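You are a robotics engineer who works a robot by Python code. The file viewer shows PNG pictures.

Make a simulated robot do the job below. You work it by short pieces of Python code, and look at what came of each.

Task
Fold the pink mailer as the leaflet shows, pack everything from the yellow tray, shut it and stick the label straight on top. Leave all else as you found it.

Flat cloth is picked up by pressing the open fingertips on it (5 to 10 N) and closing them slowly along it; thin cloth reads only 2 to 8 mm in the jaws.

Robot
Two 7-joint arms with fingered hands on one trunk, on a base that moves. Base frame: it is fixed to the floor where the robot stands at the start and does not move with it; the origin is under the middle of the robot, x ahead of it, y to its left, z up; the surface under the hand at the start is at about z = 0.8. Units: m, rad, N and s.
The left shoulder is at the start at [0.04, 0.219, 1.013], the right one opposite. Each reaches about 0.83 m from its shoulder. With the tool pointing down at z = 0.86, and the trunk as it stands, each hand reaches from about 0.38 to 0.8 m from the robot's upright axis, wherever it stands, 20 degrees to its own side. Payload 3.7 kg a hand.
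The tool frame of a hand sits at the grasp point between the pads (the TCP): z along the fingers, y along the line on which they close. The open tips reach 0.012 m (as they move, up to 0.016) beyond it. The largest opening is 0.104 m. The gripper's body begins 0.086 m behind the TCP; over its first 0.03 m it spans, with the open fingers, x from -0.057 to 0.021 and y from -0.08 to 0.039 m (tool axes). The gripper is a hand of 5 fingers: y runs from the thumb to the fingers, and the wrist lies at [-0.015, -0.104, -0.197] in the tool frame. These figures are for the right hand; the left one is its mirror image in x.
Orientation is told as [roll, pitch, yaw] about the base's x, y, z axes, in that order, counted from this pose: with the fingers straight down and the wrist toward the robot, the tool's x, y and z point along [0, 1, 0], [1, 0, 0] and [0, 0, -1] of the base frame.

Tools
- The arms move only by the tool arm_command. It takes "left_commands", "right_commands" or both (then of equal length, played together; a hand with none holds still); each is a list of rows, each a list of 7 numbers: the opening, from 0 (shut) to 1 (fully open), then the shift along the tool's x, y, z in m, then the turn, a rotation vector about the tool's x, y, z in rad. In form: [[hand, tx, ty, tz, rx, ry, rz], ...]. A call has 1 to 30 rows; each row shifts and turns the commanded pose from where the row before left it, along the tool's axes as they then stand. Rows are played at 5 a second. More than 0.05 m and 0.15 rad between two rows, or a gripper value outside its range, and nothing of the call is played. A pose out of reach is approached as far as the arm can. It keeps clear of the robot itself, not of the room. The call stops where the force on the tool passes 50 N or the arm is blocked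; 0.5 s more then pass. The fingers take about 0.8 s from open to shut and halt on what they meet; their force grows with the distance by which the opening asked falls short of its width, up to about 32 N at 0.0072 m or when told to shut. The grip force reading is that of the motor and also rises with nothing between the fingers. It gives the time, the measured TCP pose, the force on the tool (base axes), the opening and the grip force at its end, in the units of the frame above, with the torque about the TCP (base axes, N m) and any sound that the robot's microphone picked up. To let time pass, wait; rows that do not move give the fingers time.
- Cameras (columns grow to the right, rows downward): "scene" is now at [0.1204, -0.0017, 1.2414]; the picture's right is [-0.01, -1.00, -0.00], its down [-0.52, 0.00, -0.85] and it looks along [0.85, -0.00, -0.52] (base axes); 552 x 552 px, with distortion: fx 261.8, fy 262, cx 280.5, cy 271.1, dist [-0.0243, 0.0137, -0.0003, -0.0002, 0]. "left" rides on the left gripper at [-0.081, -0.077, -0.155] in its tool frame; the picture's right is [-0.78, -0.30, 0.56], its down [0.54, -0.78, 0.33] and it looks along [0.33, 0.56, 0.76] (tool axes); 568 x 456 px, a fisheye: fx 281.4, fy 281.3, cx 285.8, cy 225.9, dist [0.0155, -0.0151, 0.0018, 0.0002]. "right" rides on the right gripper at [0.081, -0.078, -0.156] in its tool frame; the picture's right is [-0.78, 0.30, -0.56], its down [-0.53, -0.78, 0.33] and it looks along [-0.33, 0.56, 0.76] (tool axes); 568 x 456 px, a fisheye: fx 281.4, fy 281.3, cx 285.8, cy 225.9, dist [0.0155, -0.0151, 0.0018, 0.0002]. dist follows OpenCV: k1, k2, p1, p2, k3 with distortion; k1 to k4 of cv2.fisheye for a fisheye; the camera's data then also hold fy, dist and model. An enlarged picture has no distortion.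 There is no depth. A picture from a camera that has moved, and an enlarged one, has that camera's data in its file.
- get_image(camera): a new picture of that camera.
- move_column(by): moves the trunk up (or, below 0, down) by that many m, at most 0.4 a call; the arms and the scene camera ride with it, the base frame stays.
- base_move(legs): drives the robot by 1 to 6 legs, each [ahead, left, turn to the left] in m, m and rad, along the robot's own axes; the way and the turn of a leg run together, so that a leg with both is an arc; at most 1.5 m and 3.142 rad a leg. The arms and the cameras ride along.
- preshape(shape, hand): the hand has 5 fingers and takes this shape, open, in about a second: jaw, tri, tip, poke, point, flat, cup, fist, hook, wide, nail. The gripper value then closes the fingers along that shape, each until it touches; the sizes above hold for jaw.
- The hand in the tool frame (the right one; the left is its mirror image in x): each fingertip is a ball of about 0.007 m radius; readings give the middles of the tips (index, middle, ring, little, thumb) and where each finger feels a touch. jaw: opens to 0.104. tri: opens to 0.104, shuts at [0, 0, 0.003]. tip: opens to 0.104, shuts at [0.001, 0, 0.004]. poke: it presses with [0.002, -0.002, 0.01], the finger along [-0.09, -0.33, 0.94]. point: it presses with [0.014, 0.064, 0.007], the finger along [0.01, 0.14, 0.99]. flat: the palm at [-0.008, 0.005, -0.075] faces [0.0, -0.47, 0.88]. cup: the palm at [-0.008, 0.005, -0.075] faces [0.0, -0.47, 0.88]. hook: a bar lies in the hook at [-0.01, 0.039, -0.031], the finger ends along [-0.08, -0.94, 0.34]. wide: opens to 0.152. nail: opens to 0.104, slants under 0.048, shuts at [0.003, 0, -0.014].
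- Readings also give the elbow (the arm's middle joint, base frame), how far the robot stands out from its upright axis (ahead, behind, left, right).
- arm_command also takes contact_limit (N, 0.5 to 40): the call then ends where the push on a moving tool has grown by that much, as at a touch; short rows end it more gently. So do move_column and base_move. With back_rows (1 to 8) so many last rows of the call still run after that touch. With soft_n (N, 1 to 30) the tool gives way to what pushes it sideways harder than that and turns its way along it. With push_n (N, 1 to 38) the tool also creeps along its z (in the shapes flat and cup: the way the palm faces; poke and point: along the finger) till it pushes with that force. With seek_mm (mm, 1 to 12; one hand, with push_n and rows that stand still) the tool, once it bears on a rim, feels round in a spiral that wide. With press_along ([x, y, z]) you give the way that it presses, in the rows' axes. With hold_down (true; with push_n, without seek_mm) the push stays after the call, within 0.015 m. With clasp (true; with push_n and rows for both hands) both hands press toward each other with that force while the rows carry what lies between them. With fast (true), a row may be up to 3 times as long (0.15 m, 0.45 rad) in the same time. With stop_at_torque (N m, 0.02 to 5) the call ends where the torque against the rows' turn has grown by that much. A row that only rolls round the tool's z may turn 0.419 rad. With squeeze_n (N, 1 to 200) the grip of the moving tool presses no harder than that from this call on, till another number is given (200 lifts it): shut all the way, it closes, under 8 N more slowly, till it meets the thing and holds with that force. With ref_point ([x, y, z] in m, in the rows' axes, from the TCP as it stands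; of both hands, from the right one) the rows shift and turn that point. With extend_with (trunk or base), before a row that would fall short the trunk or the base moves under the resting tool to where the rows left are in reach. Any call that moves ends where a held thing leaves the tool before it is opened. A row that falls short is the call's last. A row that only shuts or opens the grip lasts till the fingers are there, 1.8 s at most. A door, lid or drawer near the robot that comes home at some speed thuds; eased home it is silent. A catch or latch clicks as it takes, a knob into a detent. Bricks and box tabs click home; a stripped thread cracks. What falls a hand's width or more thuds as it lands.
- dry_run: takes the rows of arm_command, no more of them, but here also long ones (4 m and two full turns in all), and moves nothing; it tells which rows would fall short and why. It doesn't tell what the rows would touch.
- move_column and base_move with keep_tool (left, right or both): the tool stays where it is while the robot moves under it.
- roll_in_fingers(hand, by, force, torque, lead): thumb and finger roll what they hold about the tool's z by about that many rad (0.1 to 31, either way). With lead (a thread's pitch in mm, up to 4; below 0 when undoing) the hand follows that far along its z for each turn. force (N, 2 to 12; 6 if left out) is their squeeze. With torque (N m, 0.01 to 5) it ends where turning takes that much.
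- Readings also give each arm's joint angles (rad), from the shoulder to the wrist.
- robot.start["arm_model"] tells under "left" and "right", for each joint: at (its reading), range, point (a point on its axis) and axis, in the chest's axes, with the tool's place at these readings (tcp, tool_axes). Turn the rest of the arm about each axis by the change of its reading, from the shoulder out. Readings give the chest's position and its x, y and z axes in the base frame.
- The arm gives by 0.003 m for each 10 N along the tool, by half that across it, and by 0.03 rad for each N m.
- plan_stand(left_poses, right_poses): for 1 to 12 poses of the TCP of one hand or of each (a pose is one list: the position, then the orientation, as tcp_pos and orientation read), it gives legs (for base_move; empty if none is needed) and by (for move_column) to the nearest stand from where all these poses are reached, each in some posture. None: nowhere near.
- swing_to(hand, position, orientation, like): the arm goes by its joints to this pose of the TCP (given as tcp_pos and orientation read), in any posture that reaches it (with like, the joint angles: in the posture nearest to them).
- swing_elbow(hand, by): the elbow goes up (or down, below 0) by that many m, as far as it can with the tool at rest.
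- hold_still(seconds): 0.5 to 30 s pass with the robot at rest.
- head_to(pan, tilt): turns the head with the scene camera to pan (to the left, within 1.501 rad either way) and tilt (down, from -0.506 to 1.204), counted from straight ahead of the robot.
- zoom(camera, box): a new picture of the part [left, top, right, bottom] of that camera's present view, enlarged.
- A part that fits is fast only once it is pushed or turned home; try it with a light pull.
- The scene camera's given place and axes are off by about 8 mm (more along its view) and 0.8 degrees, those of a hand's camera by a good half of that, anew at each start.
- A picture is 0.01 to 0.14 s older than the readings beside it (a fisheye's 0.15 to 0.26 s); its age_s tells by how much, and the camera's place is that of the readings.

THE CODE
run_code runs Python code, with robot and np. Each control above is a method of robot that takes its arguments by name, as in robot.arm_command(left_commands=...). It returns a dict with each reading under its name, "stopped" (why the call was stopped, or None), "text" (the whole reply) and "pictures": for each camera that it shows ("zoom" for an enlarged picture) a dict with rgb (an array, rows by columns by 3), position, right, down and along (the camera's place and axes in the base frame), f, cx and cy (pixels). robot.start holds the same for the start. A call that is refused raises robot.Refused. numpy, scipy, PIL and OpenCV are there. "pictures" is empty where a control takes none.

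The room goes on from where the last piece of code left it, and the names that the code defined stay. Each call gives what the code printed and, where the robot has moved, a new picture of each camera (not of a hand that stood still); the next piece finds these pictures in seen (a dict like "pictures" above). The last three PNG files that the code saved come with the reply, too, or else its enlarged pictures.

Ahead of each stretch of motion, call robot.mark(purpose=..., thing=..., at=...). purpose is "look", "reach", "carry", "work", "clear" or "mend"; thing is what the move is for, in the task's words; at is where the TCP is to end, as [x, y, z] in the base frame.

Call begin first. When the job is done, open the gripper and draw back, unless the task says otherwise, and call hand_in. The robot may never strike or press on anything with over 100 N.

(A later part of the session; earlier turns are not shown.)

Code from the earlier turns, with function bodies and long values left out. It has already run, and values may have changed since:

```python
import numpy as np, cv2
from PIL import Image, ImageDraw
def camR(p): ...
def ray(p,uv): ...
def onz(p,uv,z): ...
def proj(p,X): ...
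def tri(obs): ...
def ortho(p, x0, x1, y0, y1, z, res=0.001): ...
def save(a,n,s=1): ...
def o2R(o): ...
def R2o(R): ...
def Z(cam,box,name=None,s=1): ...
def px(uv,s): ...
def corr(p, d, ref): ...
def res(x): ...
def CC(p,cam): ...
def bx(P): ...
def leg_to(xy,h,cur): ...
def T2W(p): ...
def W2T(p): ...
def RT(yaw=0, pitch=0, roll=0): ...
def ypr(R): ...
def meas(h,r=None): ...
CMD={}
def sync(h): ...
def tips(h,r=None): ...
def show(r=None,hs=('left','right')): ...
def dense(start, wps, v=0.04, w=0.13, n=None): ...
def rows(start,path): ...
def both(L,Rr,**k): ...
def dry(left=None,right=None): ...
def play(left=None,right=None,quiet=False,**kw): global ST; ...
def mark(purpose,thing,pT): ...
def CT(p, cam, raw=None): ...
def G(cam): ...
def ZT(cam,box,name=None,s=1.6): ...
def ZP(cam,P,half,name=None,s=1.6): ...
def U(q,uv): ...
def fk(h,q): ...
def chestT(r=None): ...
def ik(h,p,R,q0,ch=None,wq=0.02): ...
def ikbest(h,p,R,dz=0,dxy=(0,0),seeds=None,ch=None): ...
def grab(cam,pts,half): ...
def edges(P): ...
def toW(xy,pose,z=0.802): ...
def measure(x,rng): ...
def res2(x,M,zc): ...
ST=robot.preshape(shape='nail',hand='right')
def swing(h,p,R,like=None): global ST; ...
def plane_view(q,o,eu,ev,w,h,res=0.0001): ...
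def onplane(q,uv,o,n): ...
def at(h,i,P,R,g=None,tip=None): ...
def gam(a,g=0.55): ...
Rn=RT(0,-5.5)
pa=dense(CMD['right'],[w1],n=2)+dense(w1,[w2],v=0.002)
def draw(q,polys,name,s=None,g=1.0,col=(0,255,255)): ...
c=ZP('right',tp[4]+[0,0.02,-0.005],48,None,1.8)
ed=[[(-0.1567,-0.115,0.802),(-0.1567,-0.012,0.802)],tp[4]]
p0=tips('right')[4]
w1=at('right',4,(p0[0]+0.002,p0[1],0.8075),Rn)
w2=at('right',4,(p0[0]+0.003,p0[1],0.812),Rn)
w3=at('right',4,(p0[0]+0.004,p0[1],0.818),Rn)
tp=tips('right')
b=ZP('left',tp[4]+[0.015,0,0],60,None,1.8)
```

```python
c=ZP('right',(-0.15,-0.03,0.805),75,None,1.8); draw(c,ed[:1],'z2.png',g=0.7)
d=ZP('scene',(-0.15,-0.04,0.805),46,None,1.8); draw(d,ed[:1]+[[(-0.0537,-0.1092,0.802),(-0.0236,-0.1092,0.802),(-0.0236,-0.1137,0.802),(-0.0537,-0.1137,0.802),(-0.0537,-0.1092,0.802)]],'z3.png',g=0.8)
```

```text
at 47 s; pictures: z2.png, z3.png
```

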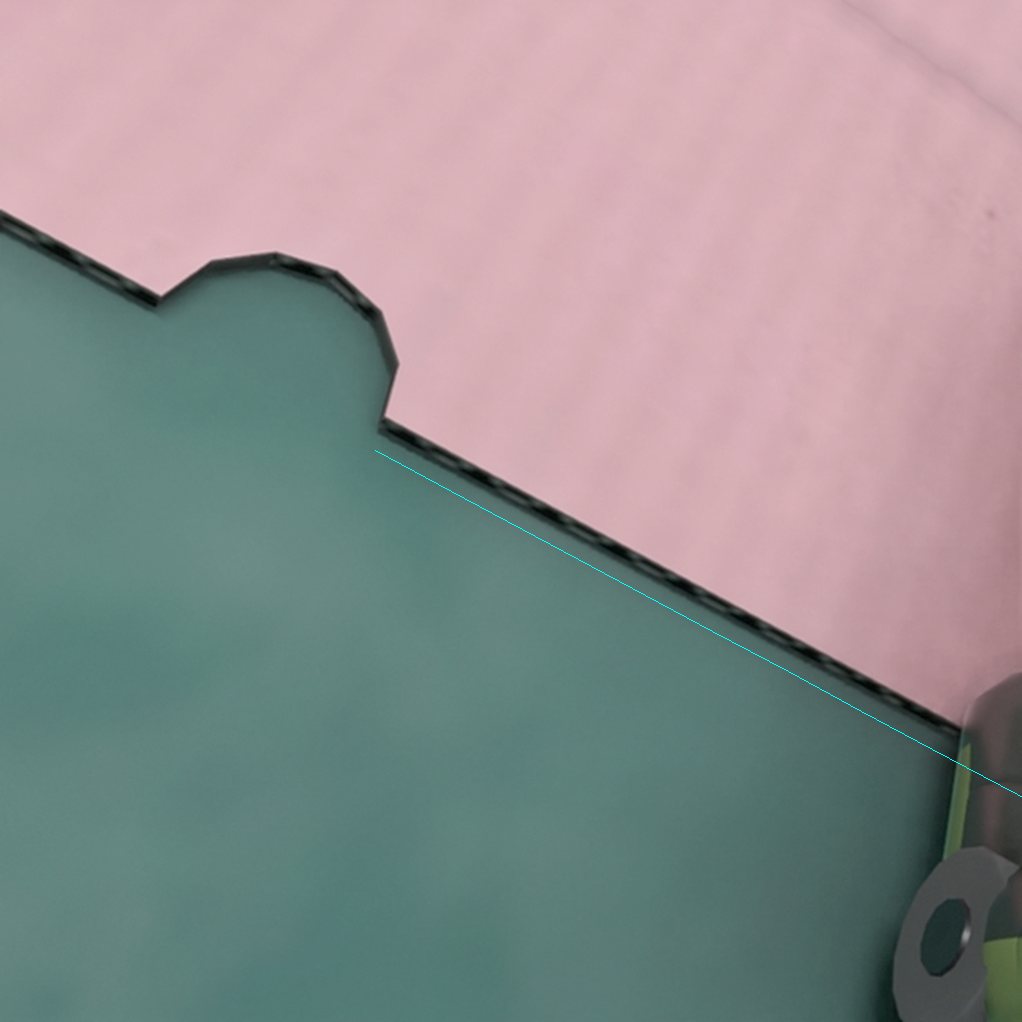

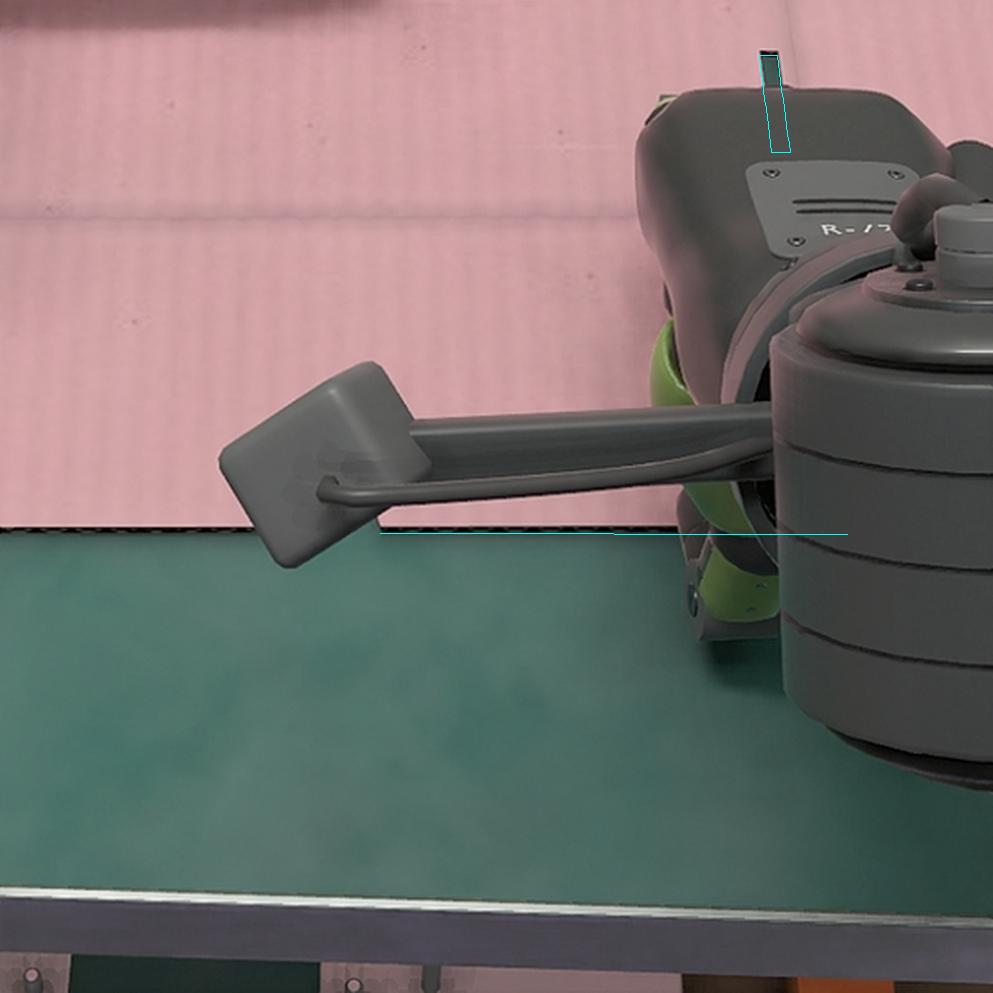

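```python
print(tri([U(b,(800,781)),U(c,(384,416))])); print(tri([U(b,(927,862)),U(c,(159,297))]))
print(onz(d,px([(760,50),(779,50)],1.8),0.802))
ST=robot.hold_still(seconds=0.5); show(); print((tips('right')*1000).round(1))
```

```text
(array([-0.15554629, -0.0110709 ,  0.80791196]), [0.000551394645886115, 0.0005513946458861415])
(array([-0.15571967,  0.01044932,  0.80722621]), [0.0003150539897955071, 0.0003150539897954836])
[[-0.021741   -0.10953537  0.802     ]
 [-0.02172909 -0.11434175  0.802     ]]
t 47.5 stopped None
left pos [  7.8  49.2 813.1] ypr [-90.1  -1.4   0.6] F [ 0.3  0.6 10.5] Tq [-0.6  -0.1  -0.01] w 0.095 ff 0.0 elb [-254.  262.  994.] q [0.99, 0.176, -0.717, 0.899, 1.29, -1.401, -1.187]
right pos [-128.2  -84.6  805.5] ypr [-0.1 -5.8  0.3] F [ 0.9  0.3 -0.2] Tq [-0.    0.03  0.01] w 0.0368 ff 0.0 elb [-284. -390. 1032.] q [1.103, 0.635, -1.656, 2.117, 0.305, -1.464, 1.616]
  | left_mean force: [-0.05, 0.56, 10.95]
  | left_still pressing with: 10
  | left_touch: [-, [0.0083, 0.0618, 0.0123], -, -, [0.0011, -0.0576, 0.009]]
  | right_mean force: [0.04, 0.08, 0.34]
[[-103.3  -82.8  822.6]
 [-136.8  -93.7  852. ]
 [-141.3 -110.8  860.2]
 [-142.2 -121.3  865.4]
 [-155.9  -82.2  818.6]]
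at 48 s; pictures: scene
```

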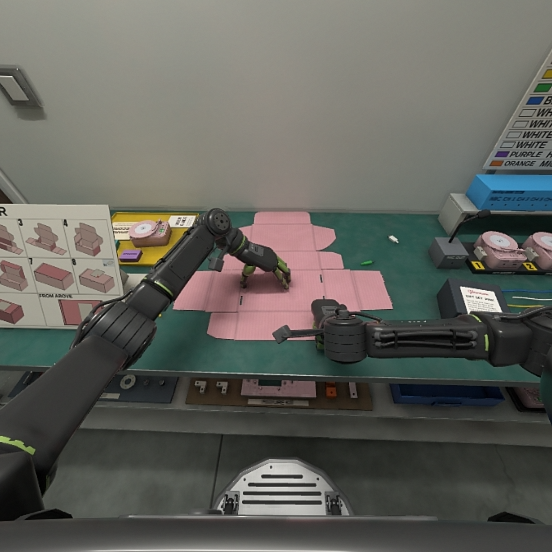

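```python
b=ZP('left',(-0.15,-0.04,0.805),70,None,1.8); draw(b,ed[:1],'z1.png',g=0.7)
c=ZP('right',(-0.15,-0.03,0.805),75,None,1.8); draw(c,ed[:1],'z2.png',g=0.7)
```

```text
at 51 s; pictures: z1.png, z2.png
```

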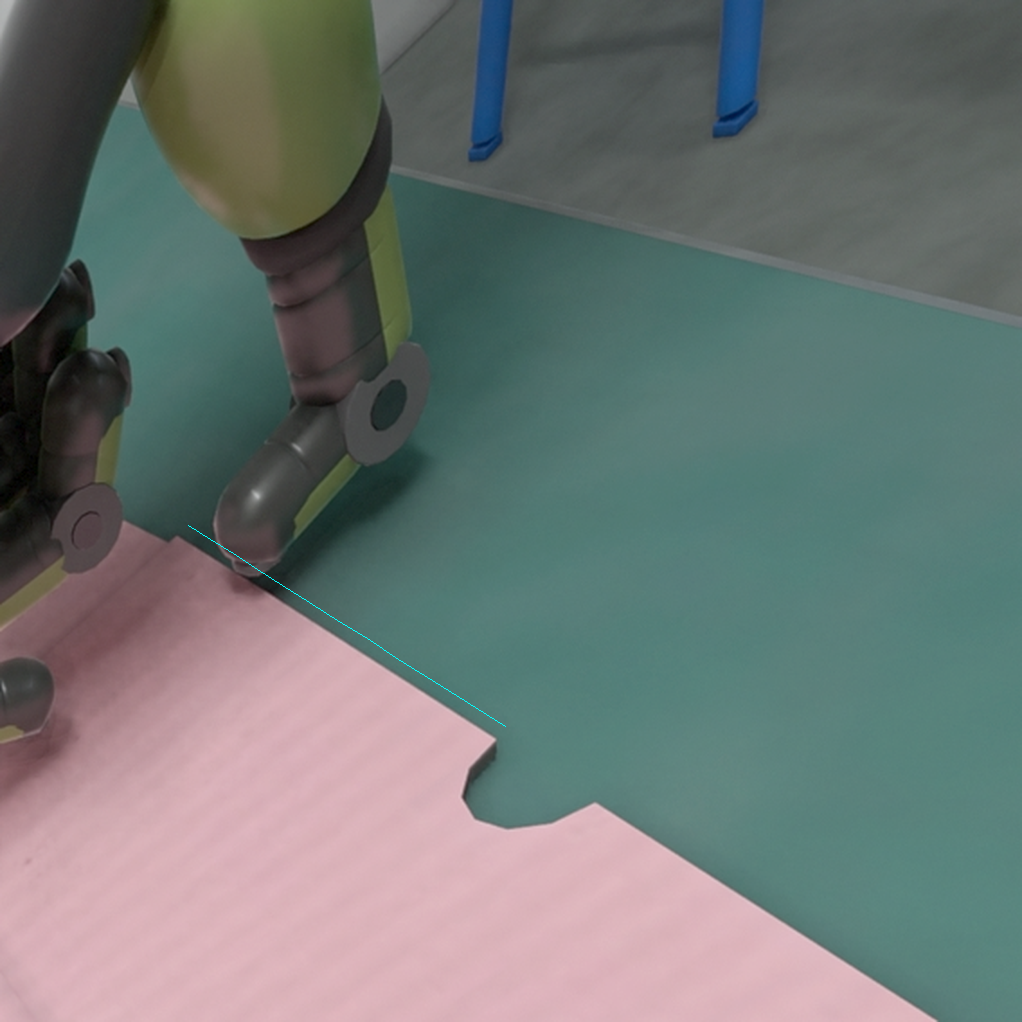

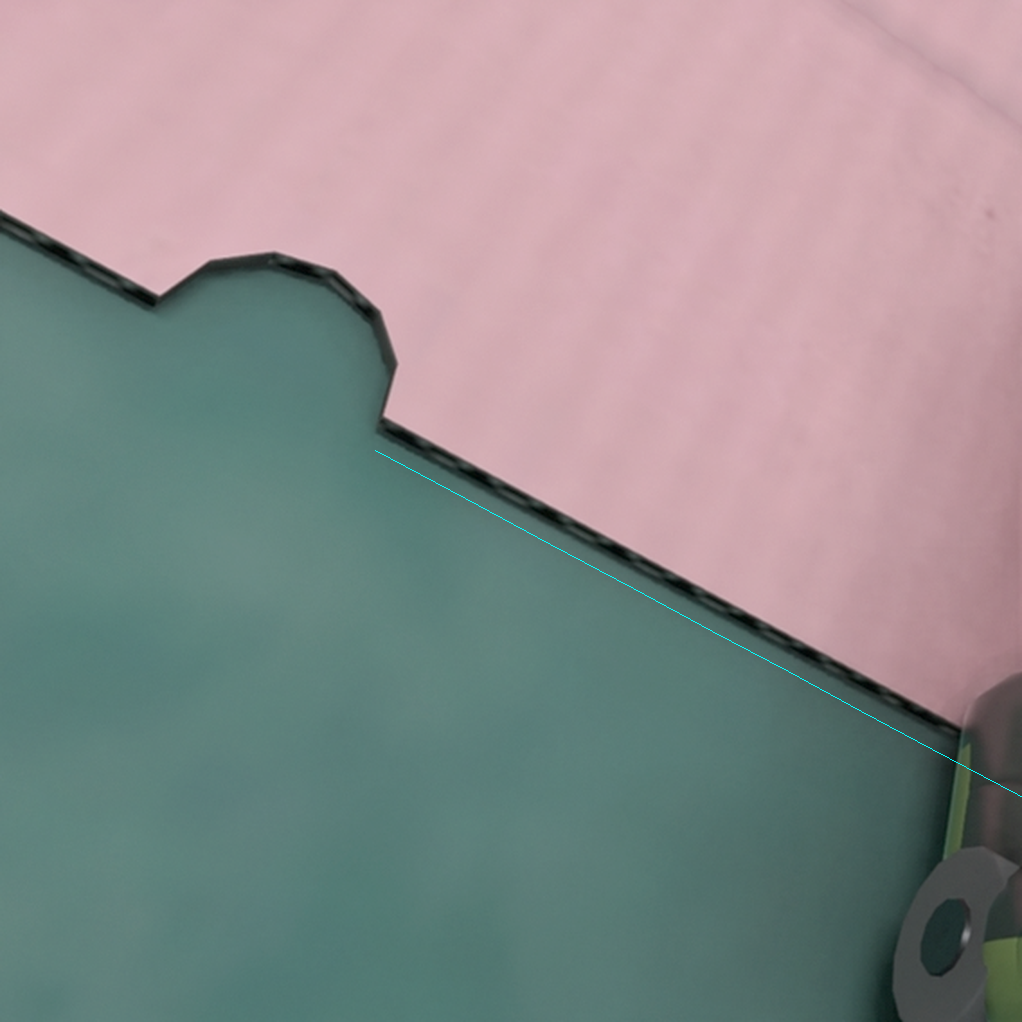

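```python
print(tri([U(b,(497,739)),U(c,(382,416))])); print(tri([U(b,(595,803)),U(c,(158,297))]))
print(ST['right_fingertips'],ST['left_fingertips'])
```

```text
(array([-0.15398496, -0.0104957 ,  0.80288474]), [0.0003112087911777875, 0.000311208791177823])
(array([-0.15407204,  0.0113433 ,  0.80271969]), [0.00019284758902599237, 0.0001928475890259637])
[[0.002, 0.0265, -0.0145], [-0.0088, -0.0038, -0.0472], [-0.0259, -0.0074, -0.0559], [-0.0364, -0.0077, -0.0612], [0.0025, -0.0262, -0.0158]] [[-0.0061, 0.0577, 0.0044], [0.0103, 0.0593, 0.0043], [0.0279, 0.0602, 0.0], [0.0433, 0.0572, -0.0193], [-0.0001, -0.0582, 0.0018]]
at 51 s; pictures: none, as the robot has not moved
```

```python
Rn=RT(0,-2.5)
w1=at('right',4,(-0.166,-0.085,0.816),Rn,0.5,tip=(0.001,-0.034,-0.012))
mark('mend','pink mailer front wall',w1[0])
pa=dense(CMD['right'],[w1],n=3); play(right=pa+[pa[-1]]*3)
tp=tips('right'); print((tp*1000).round(1)); print(ST['right_fingertips'])
a=ZP('left',(tp[4]+tp[0])/2,60,'z2.png',1.7)
save(gam(plane_view(a,(-0.135,tp[4][1],0.825),(-1,0,0),(0,0,1),0.13,0.07,0.00013)),'z1.png')
```

```text
t 52.9 stopped None
right pos [-131.   -85.5  804. ] ypr [-0.1 -3.   0.3] F [-0.8 -0.9 -0.9] Tq [-0.04  0.04 -0.05] w 0.0517 ff 0.1 elb [-282. -391. 1033.] q [1.114, 0.632, -1.637, 2.105, 0.375, -1.459, 1.592]
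  | left_mean force: [0.69, -0.21, 9.64]
  | left_still pressing with: 10
  | left_touch: [-, [0.0088, 0.0618, 0.0126], -, -, [-0.0016, -0.0603, 0.0089]]
  | right_mean force: [0.01, -0.11, -0.05]
  | right joints allow a turn about the tool's z of: [1.571, -1.222]
[[ -98.5  -85.   816.2]
 [-137.3  -94.5  850.9]
 [-141.3 -111.6  859.3]
 [-141.9 -122.1  864.5]
 [-164.4  -85.3  814.3]]
[[0.0006, 0.0331, -0.0105], [-0.0088, -0.0038, -0.0472], [-0.0259, -0.0074, -0.0559], [-0.0364, -0.0077, -0.0612], [0.0001, -0.0328, -0.012]]
at 54 s; pictures: scene, right, z2.png, z1.png
```

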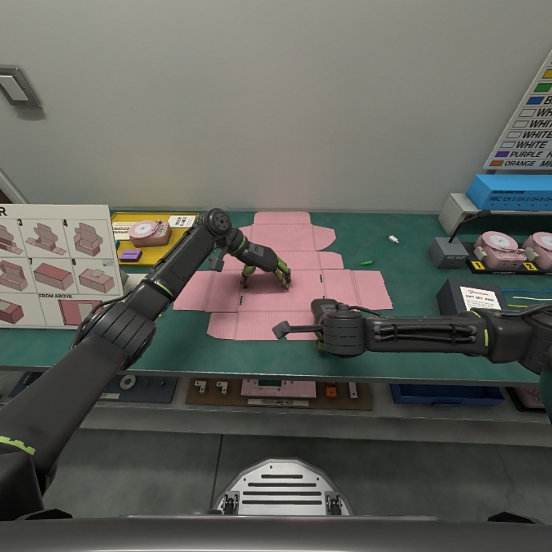

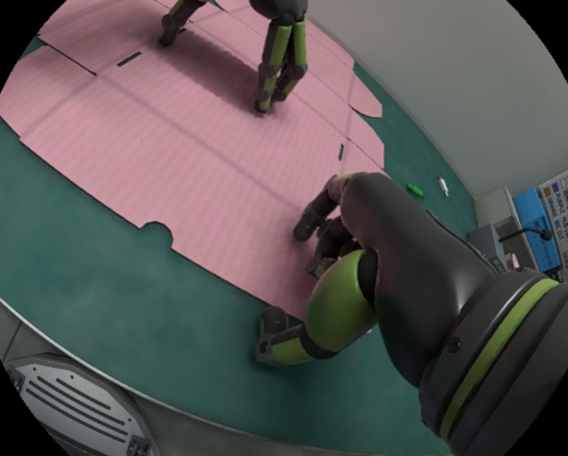

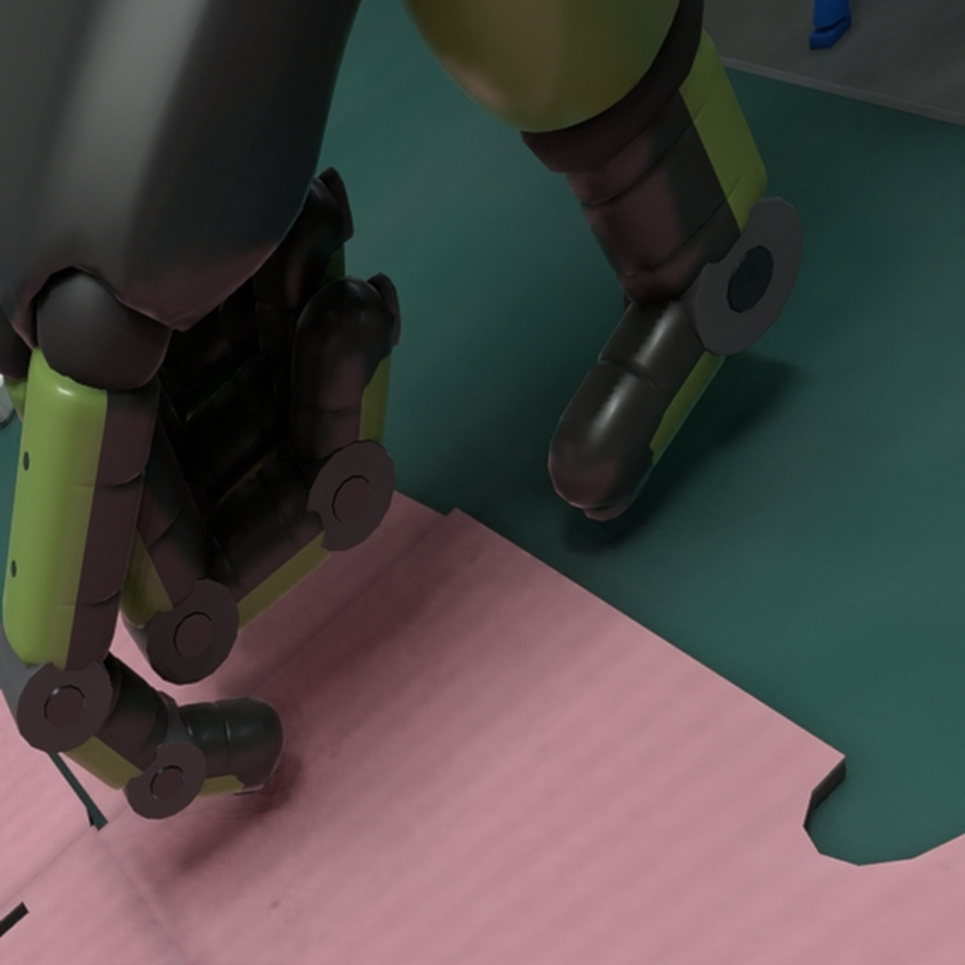

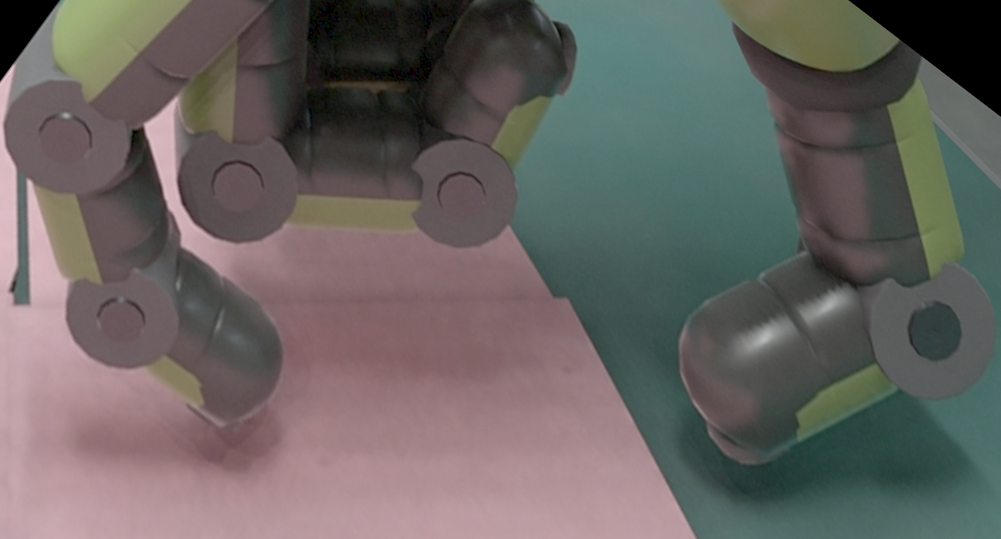

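```python
mark('work','pink mailer front wall',at('right',4,(-0.152,-0.085,0.808),RT(0,-4.5))[0])
sync('left'); play(left=[CMD['left']]*2,push_n=16,hold_down=True)
Rn=RT(0,-4.5)
w1=at('right',4,(-0.1635,-0.085,0.8085),Rn)
play(right=dense(CMD['right'],[w1],n=3)+[w1]*2,push_n=4)
tp=tips('right'); print((tp*1000).round(1))
p,R,g=CMD['right']
pa=[[p+np.array([0.0015*i,0,0]),R,g] for i in range(1,9)]
play(right=pa,push_n=4,contact_limit=12)
tp=tips('right'); print((tp*1000).round(1)); print(ST['right_fingertips'])
b=ZP('left',(-0.15,-0.05,0.805),62,None,1.8); draw(b,[[(-0.1545,-0.115,0.8025),(-0.1545,-0.012,0.8025)]],'z1.png',g=0.7)
```

```text
t 55.0 stopped None
left pos [  8.4  48.  812.4] ypr [-90.   -1.3   0.6] F [ 0.4  0.3 15.2] Tq [-0.23 -0.08  0.  ] w 0.0934 ff 0.1 elb [-249.  264.  991.] q [0.99, 0.175, -0.719, 0.899, 1.286, -1.398, -1.185]
  | left_mean force: [0.73, -0.64, 12.52]
  | left_still pressing with: 16
  | left_touch: [-, [0.0082, 0.0614, 0.0115], -, -, [-0.0041, -0.063, 0.0081]]
  | right_mean force: [0.25, -0.54, 0.07]
  | left joints allow a turn about the tool's z of: [0.349, -2.967]
t 56.4 stopped None
right pos [-129.5  -84.5  799.7] ypr [-0.1 -4.5  0.3] F [-1.  -0.1  7.1] Tq [-0.04  0.18  0.06] w 0.0515 ff 0.1 elb [-283. -385. 1027.] q [1.093, 0.628, -1.648, 2.094, 0.325, -1.45, 1.606]
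  | left_mean force: [0.2, 1.3, 15.25]
  | left_still pressing with: 16
  | left_touch: [-, [0.0081, 0.0623, 0.0125], -, -, [-0.0041, -0.0614, 0.0077]]
  | right_mean force: [-1.46, -0.54, 6.83]
  | right_touch: [-, -, -, -, [-0.0034, -0.0292, -0.0039]]
  | right joints allow a turn about the tool's z of: [1.571, -1.222]
[[ -97.3  -84.1  812.8]
 [-137.   -93.6  846.4]
 [-141.3 -110.8  854.7]
 [-142.  -121.3  859.9]
 [-163.6  -85.9  810.6]]
t 58.6 stopped None
right pos [-122.2  -81.2  800. ] ypr [ 0.  -4.6  0.1] F [-7.3 -0.5  3.7] Tq [-0.    0.09 -0.04] w 0.0528 ff 0.1 elb [-281. -383. 1029.] q [1.101, 0.618, -1.637, 2.065, 0.34, -1.433, 1.581]
  | left_still pressing with: 16
  | left_touch: [-, [0.0082, 0.0628, 0.0124], -, -, [-0.0038, -0.0616, 0.0082]]
  | right_touch: [-, -, -, -, [0.0002, -0.0312, -0.0043]]
  | right joints allow a turn about the tool's z of: [1.571, -1.222]
[[ -90.   -80.6  813.1]
 [-129.8  -90.1  846.7]
 [-134.1 -107.3  855.1]
 [-134.8 -117.8  860.3]
 [-158.2  -79.9  809.5]]
[[0.0006, 0.0331, -0.0105], [-0.0088, -0.0038, -0.0472], [-0.0259, -0.0074, -0.0559], [-0.0364, -0.0077, -0.0612], [0.0014, -0.0351, -0.0124]]
at 59 s; pictures: scene, right, z1.png
```

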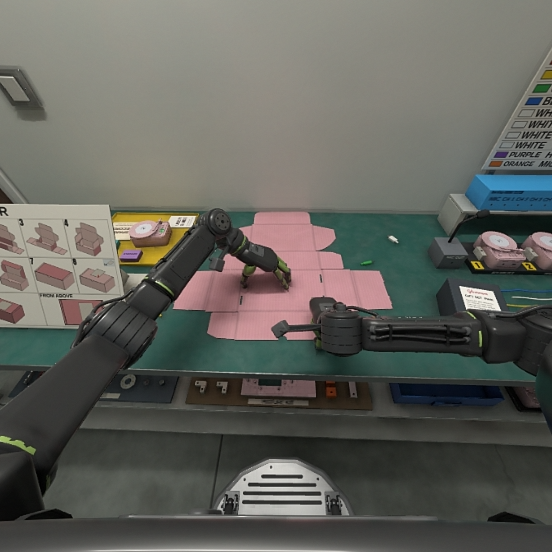

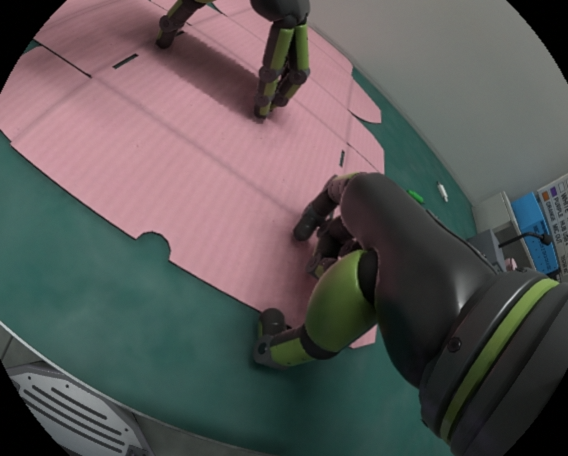

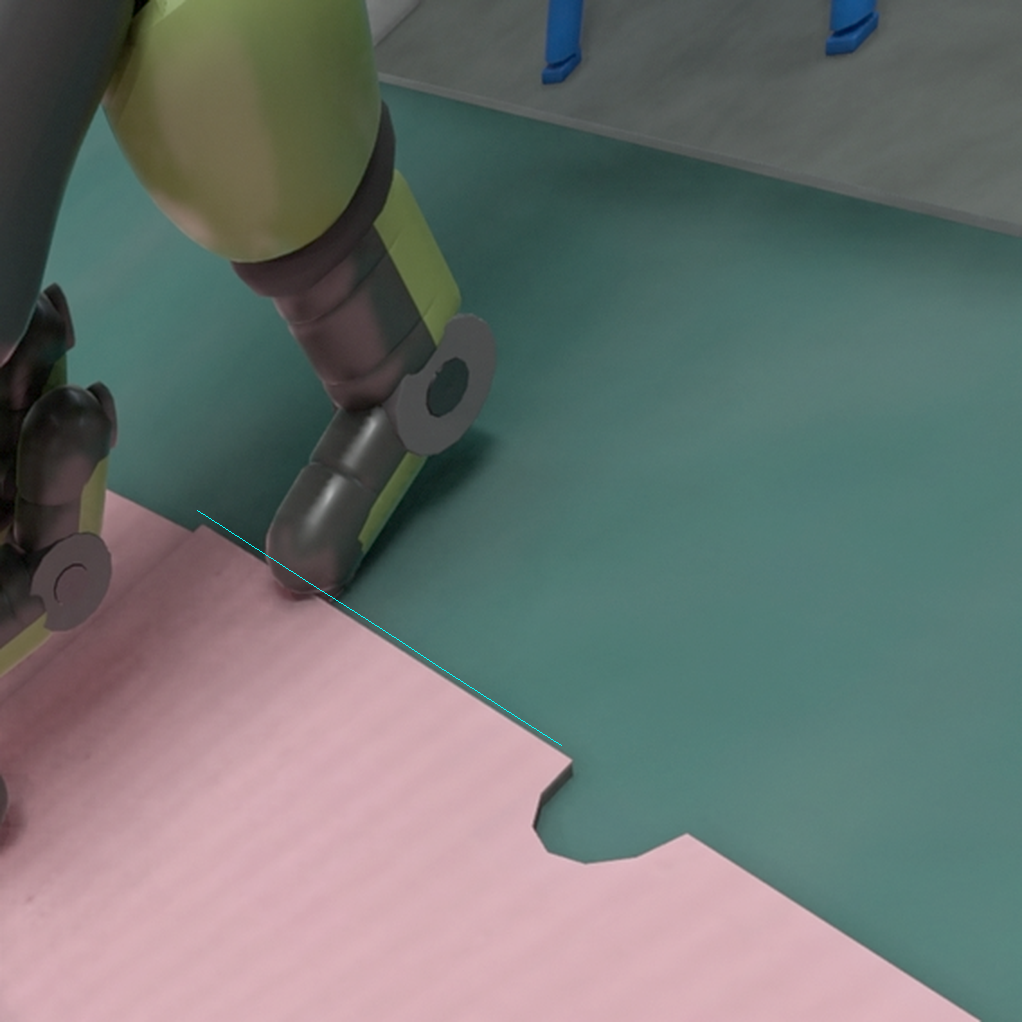

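```python
c=ZP('right',(-0.15,-0.03,0.805),75,None,1.8); draw(c,[],'z2.png',g=0.7)
print('edge',onz(b,px([(572,760),(688,834),(203,525)],1.8),0.8025).round(4))
p,R=meas('right')
w1=[np.array([-0.1275,-0.0825,0.7975]),RT(0,-3.5),0.40]
mark('work','pink mailer front wall',w1[0])
play(right=dense(CMD['right'],[w1],n=3)+[w1]*3,push_n=3)
tp=tips('right'); print((tp*1000).round(1)); print(ST['right_fingertips'])
b=ZP('left',(-0.15,-0.05,0.805),62,None,1.8); draw(b,[[(-0.1525,-0.115,0.8025),(-0.1525,-0.012,0.8025)]],'z1.png',g=0.7)
c=ZP('right',(-0.15,-0.03,0.805),75,None,1.8); draw(c,[[(-0.1525,-0.115,0.8025),(-0.1525,-0.012,0.8025)]],'z2.png',g=0.7)
```

```text
edge [[-0.1537 -0.0086  0.8025]
 [-0.1539  0.0132  0.8025]
 [-0.153  -0.1101  0.8025]]
t 63.0 stopped None
right pos [-125.6  -82.3  798.5] ypr [ 0.1 -3.8  0.2] F [-3.   1.3  2.1] Tq [-0.01 -0.01 -0.05] w 0.0505 ff 5.0 elb [-283. -386. 1027.] q [1.094, 0.625, -1.635, 2.072, 0.347, -1.435, 1.581]
  | left_mean force: [0.04, 0.68, 15.92]
  | left_still pressing with: 16
  | left_touch: [-, [0.008, 0.0621, 0.0128], -, -, [-0.0041, -0.0618, 0.0087]]
  | right_mean force: [-2.93, 1.9, 1.78]
  | right_touch: [[0.0053, 0.0259, -0.0044], -, -, -, [0.0003, -0.0267, -0.0061]]
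  | right joints allow a turn about the tool's z of: [1.571, -1.222]
[[ -98.7  -81.4  812.5]
 [-133.   -91.4  848.1]
 [-135.5 -107.4  855.5]
 [-138.  -118.6  861.7]
 [-158.7  -81.8  809.4]]
[[0.0009, 0.0278, -0.0122], [-0.0089, -0.0041, -0.05], [-0.0249, -0.0061, -0.0576], [-0.0361, -0.0082, -0.064], [0.0006, -0.0323, -0.0131]]
at 65 s; pictures: scene, right, z1.png, z2.png
```

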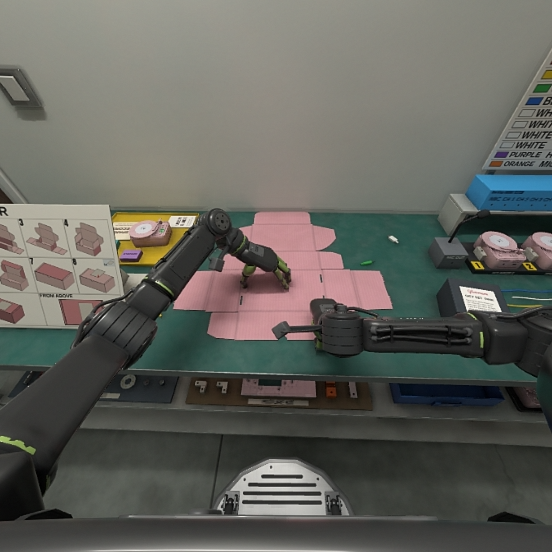

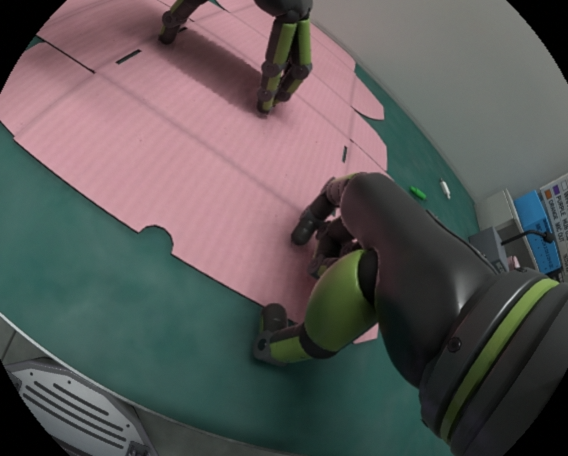

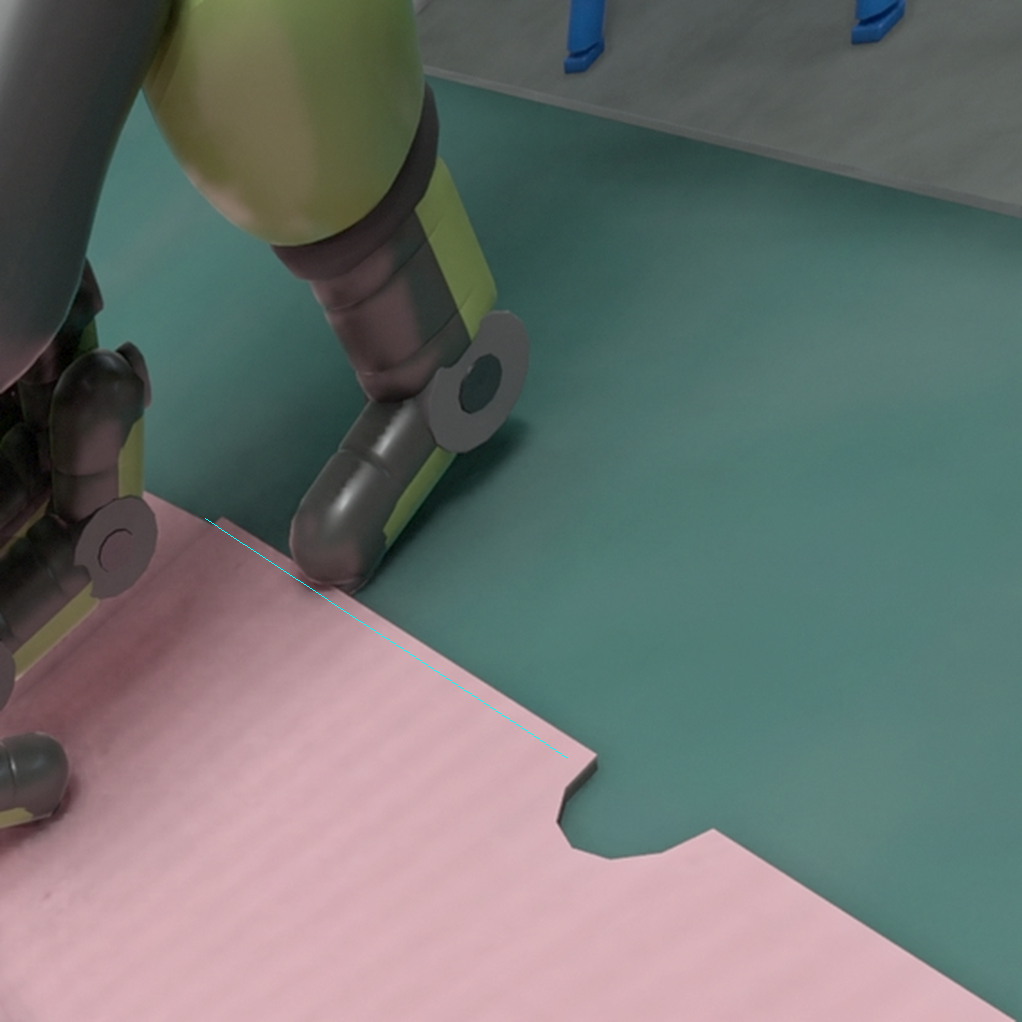

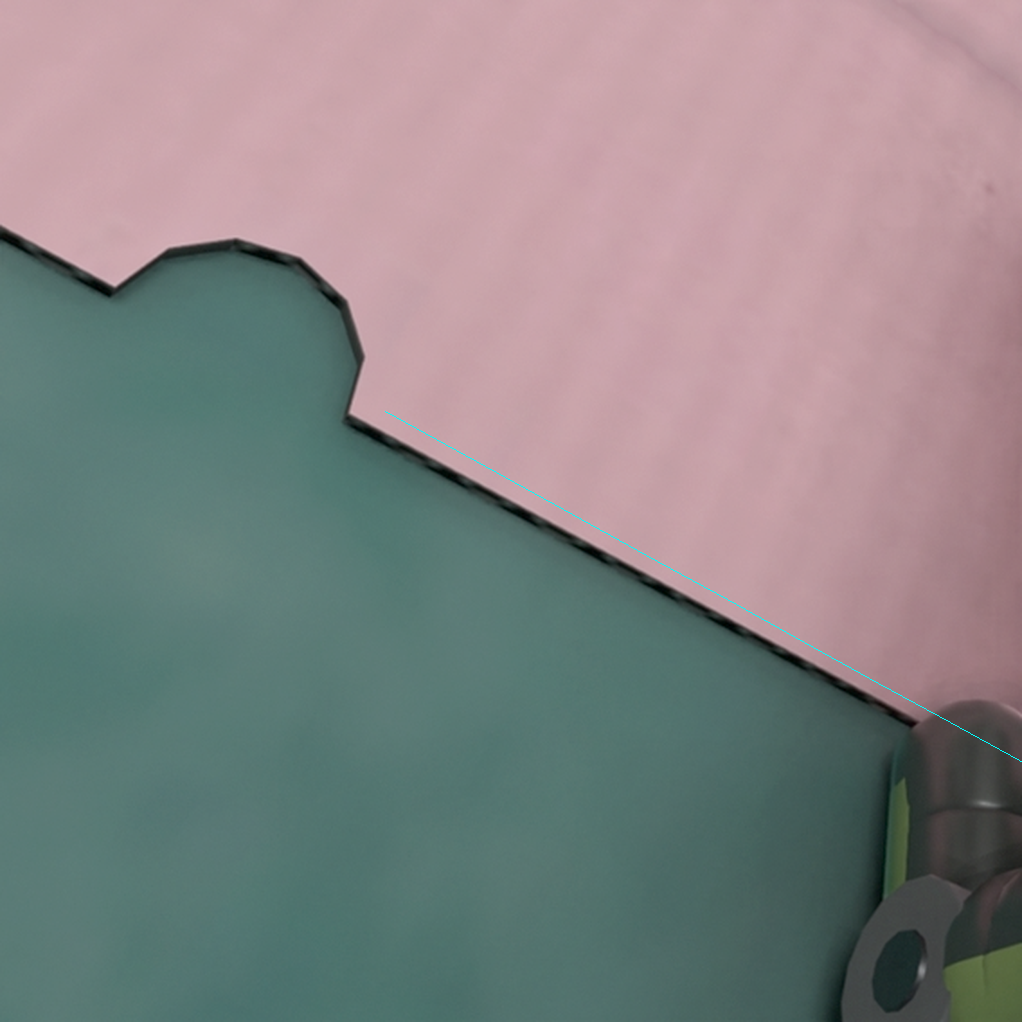

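```python
Rn=RT(0,-5.5); tipN=(0.001,-0.0268,-0.0152)
w0=at('right',4,(-0.166,-0.083,0.812),Rn,0.36,tip=tipN); w1=at('right',4,(-0.165,-0.083,0.8075),Rn,0.36,tip=tipN)
mark('mend','pink mailer front wall',w1[0])
pa=dense(CMD['right'],[w0],n=3)+[w0]*2+dense(w0,[w1],n=2)+[w1]
play(right=pa)
tp=tips('right'); print((tp*1000).round(1)); print(ST['right_fingertips'])
b=ZP('left',(-0.15,-0.05,0.805),62,None,1.8); draw(b,[[(-0.1545,-0.115,0.8025),(-0.1545,-0.012,0.8025)]],'z1.png',g=0.7)
```

```text
t 66.2 stopped stopped in row 4 (right hand): the held thing left the tool; the commanded pose is now the measured one
right pos [-133.   -86.4  797.4] ypr [-0.1 -4.7 -0.1] F [-0.4 -0.6 -1.1] Tq [ 0.02 -0.02  0.02] w 0.0314 ff 11.1 elb [-288. -390. 1026.] q [1.079, 0.63, -1.642, 2.103, 0.311, -1.466, 1.599]
  | left_still pressing with: 16
  | left_touch: [-, [0.0082, 0.062, 0.0114], -, -, [-0.0041, -0.0617, 0.0086]]
  | right joints allow a turn about the tool's z of: [1.571, -1.222]
  | stopped in row 4 (right hand): the held thing left the tool; the commanded pose is now the measured one
[[-113.8  -83.   814.5]
 [-141.   -95.2  849.3]
 [-145.1 -110.9  855.8]
 [-147.  -122.9  862.4]
 [-153.   -84.   812.5]]
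[[0.0034, 0.0205, -0.0155], [-0.009, -0.0037, -0.0524], [-0.0247, -0.0072, -0.0591], [-0.0367, -0.0085, -0.0658], [0.0023, -0.0187, -0.0167]]
at 67 s; pictures: scene, right, z1.png
```

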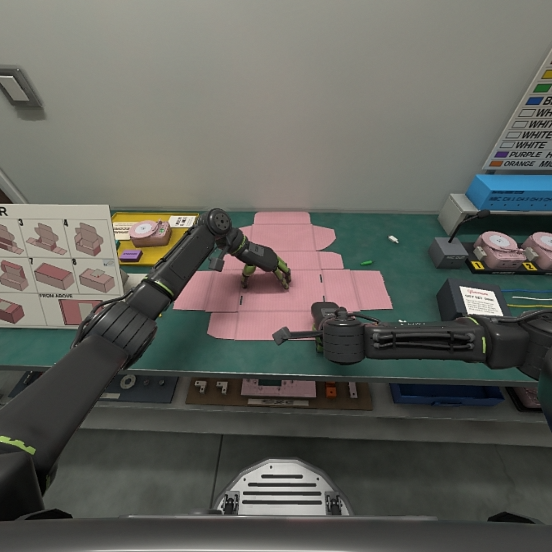

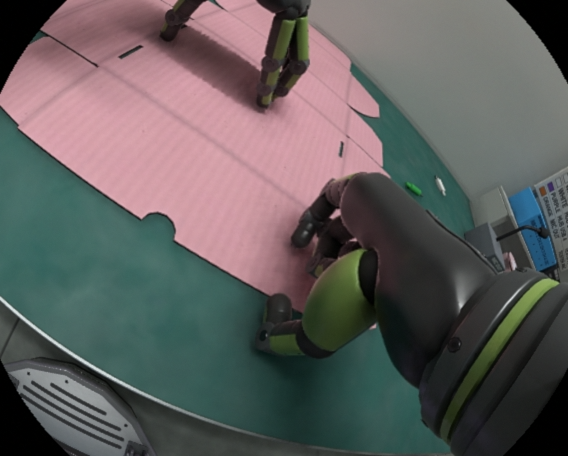

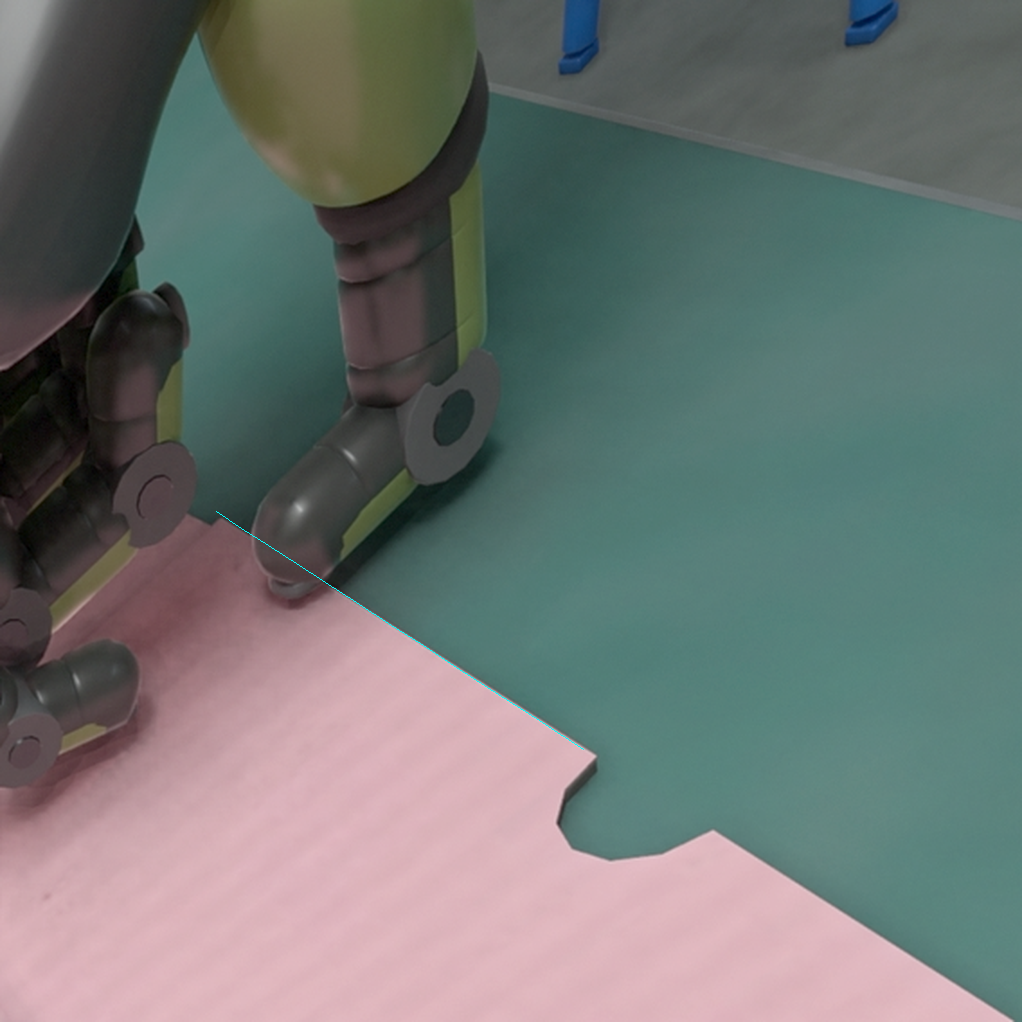

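```python
tipN=(0.001,-0.0275,-0.0152)
w0=at('right',4,(-0.167,-0.083,0.812),Rn,0.38,tip=tipN); w1=at('right',4,(-0.166,-0.083,0.8085),Rn,0.38,tip=tipN)
mark('mend','pink mailer front wall',w1[0])
CMD['right'][2]=0.38
pa=dense(CMD['right'],[w0],n=2)+[w0]*2+dense(w0,[w1],n=2)+[w1]
play(right=pa)
tp=tips('right'); print((tp*1000).round(1)); print(ST['right_fingertips'])
b=ZP('left',(-0.15,-0.05,0.805),62,None,1.8); draw(b,[[(-0.1545,-0.115,0.8025),(-0.1545,-0.012,0.8025)]],'z1.png',g=0.7)
```

```text
t 68.6 stopped None
right pos [-137.2  -83.6  795.6] ypr [-0.3 -5.5 -0.2] F [-0.2 -0.3  0.2] Tq [-0.   -0.02 -0.03] w 0.0391 ff 0.1 elb [-288. -388. 1023.] q [1.063, 0.625, -1.649, 2.117, 0.274, -1.484, 1.614]
  | left_still pressing with: 16
  | left_touch: [-, [0.0083, 0.0623, 0.0113], -, -, [-0.0037, -0.0624, 0.0075]]
  | right joints allow a turn about the tool's z of: [1.396, -1.222]
[[-111.7  -81.7  812.3]
 [-145.4  -92.4  842.4]
 [-150.5 -107.3  849.7]
 [-150.9 -119.2  855.9]
 [-165.7  -81.7  808.3]]
[[0.002, 0.027, -0.0142], [-0.0089, -0.0036, -0.0473], [-0.0239, -0.0079, -0.055], [-0.0358, -0.0077, -0.0612], [0.0017, -0.0272, -0.0154]]
at 69 s; pictures: scene, right, z1.png
```

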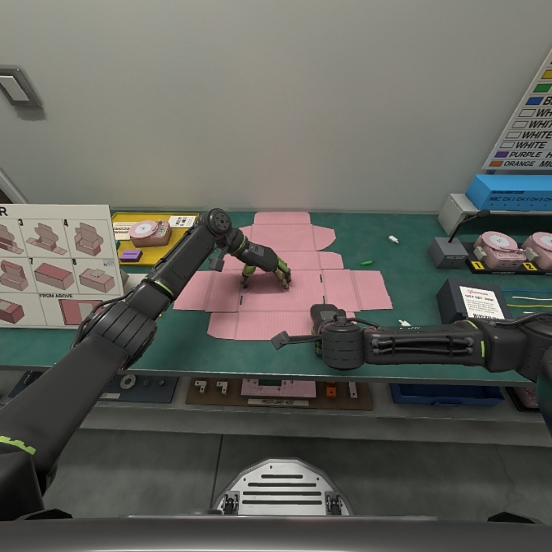

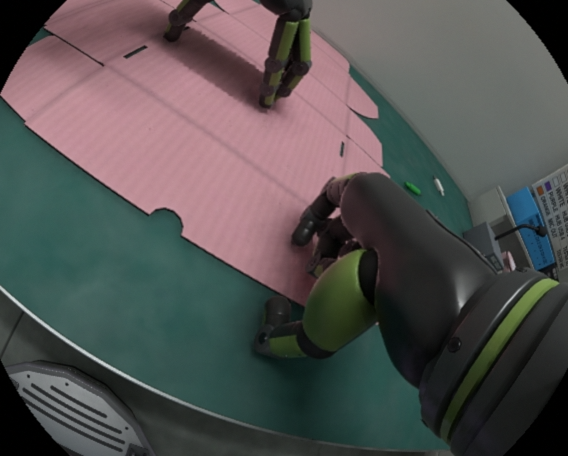

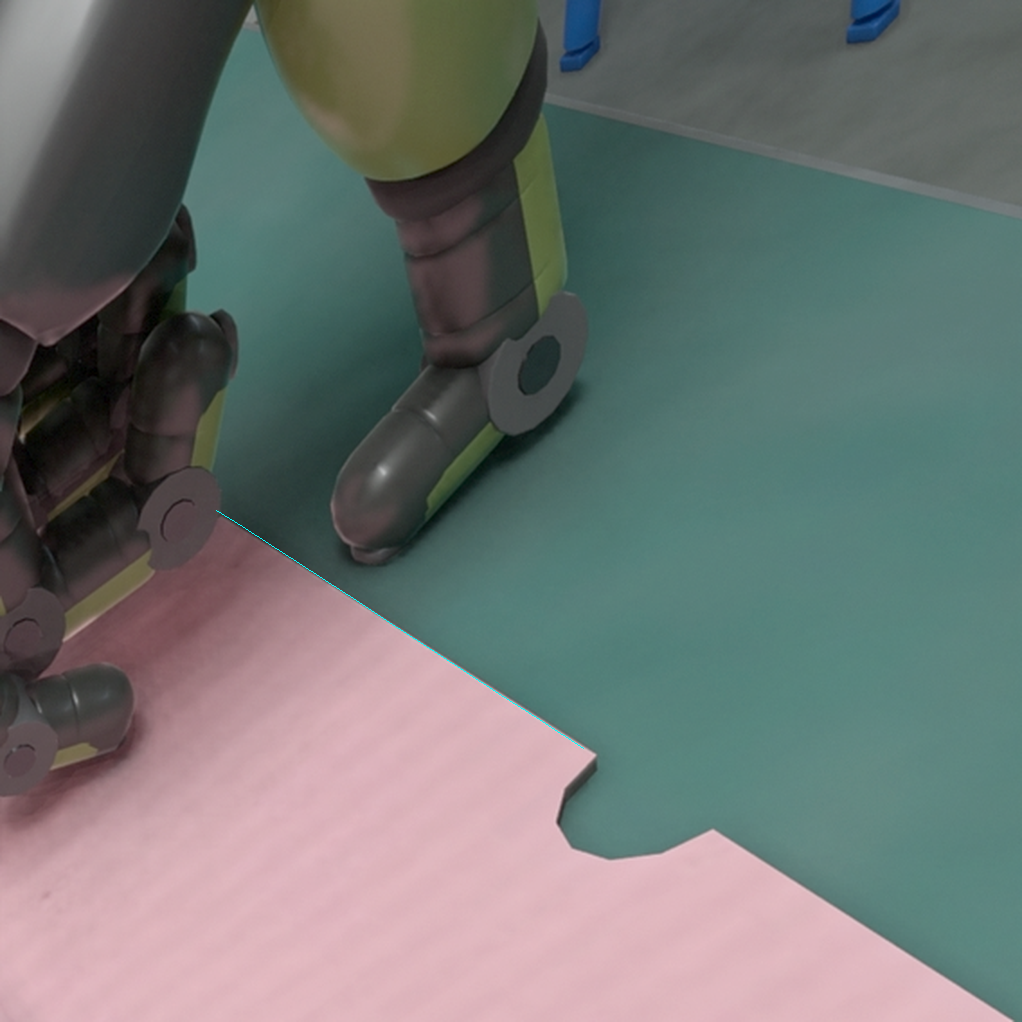

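```python
nose=np.array([0.0068,0,-0.0077]); Xh=-0.072
def fw(th,rad,y=-0.083,R=Rn):
    t=np.radians(th); return at('right',4,np.array([Xh-rad*np.cos(t),y,0.8003+rad*np.sin(t)])-nose,R,0.38)
pa=[at('right',4,(X_,-0.083,z_),Rn) for X_,z_ in((-0.1635,0.8072),(-0.160,0.807),(-0.157,0.807),(-0.1545,0.807))]
pa+=[fw(th,rad) for th,rad in((3,0.0755),(9,0.0755),(17,0.0757),(27,0.076),(38,0.0765),(49,0.077),(58,0.0775))]
mark('work','pink mailer front wall',pa[-1][0])
play(right=pa)
tp=tips('right'); print((tp*1000).round(1)); print(ST['right_fingertips'])
```

```text
t 72.0 stopped None
right pos [-90.3 -84.1 859.1] ypr [-0.2 -5.6 -0. ] F [-0.3 -0.7  0.2] Tq [ 0.02 -0.02 -0.01] w 0.0412 ff 0.1 elb [-269. -387. 1056.] q [1.204, 0.623, -1.531, 2.066, 0.489, -1.48, 1.485]
  | left_still pressing with: 16
  | left_touch: [-, [0.0083, 0.0614, 0.0118], -, -, [-0.0043, -0.0621, 0.0087]]
  | right joints allow a turn about the tool's z of: [1.571, -4.189]
[[ -64.8  -82.2  875.8]
 [ -98.5  -92.9  905.8]
 [-103.6 -107.9  913.1]
 [-104.  -119.8  919.3]
 [-119.5  -82.8  870.8]]
[[0.002, 0.027, -0.0142], [-0.0089, -0.0036, -0.0473], [-0.0239, -0.0079, -0.055], [-0.0358, -0.0077, -0.0612], [0.0012, -0.0279, -0.0145]]
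at 72 s; pictures: scene, right
```

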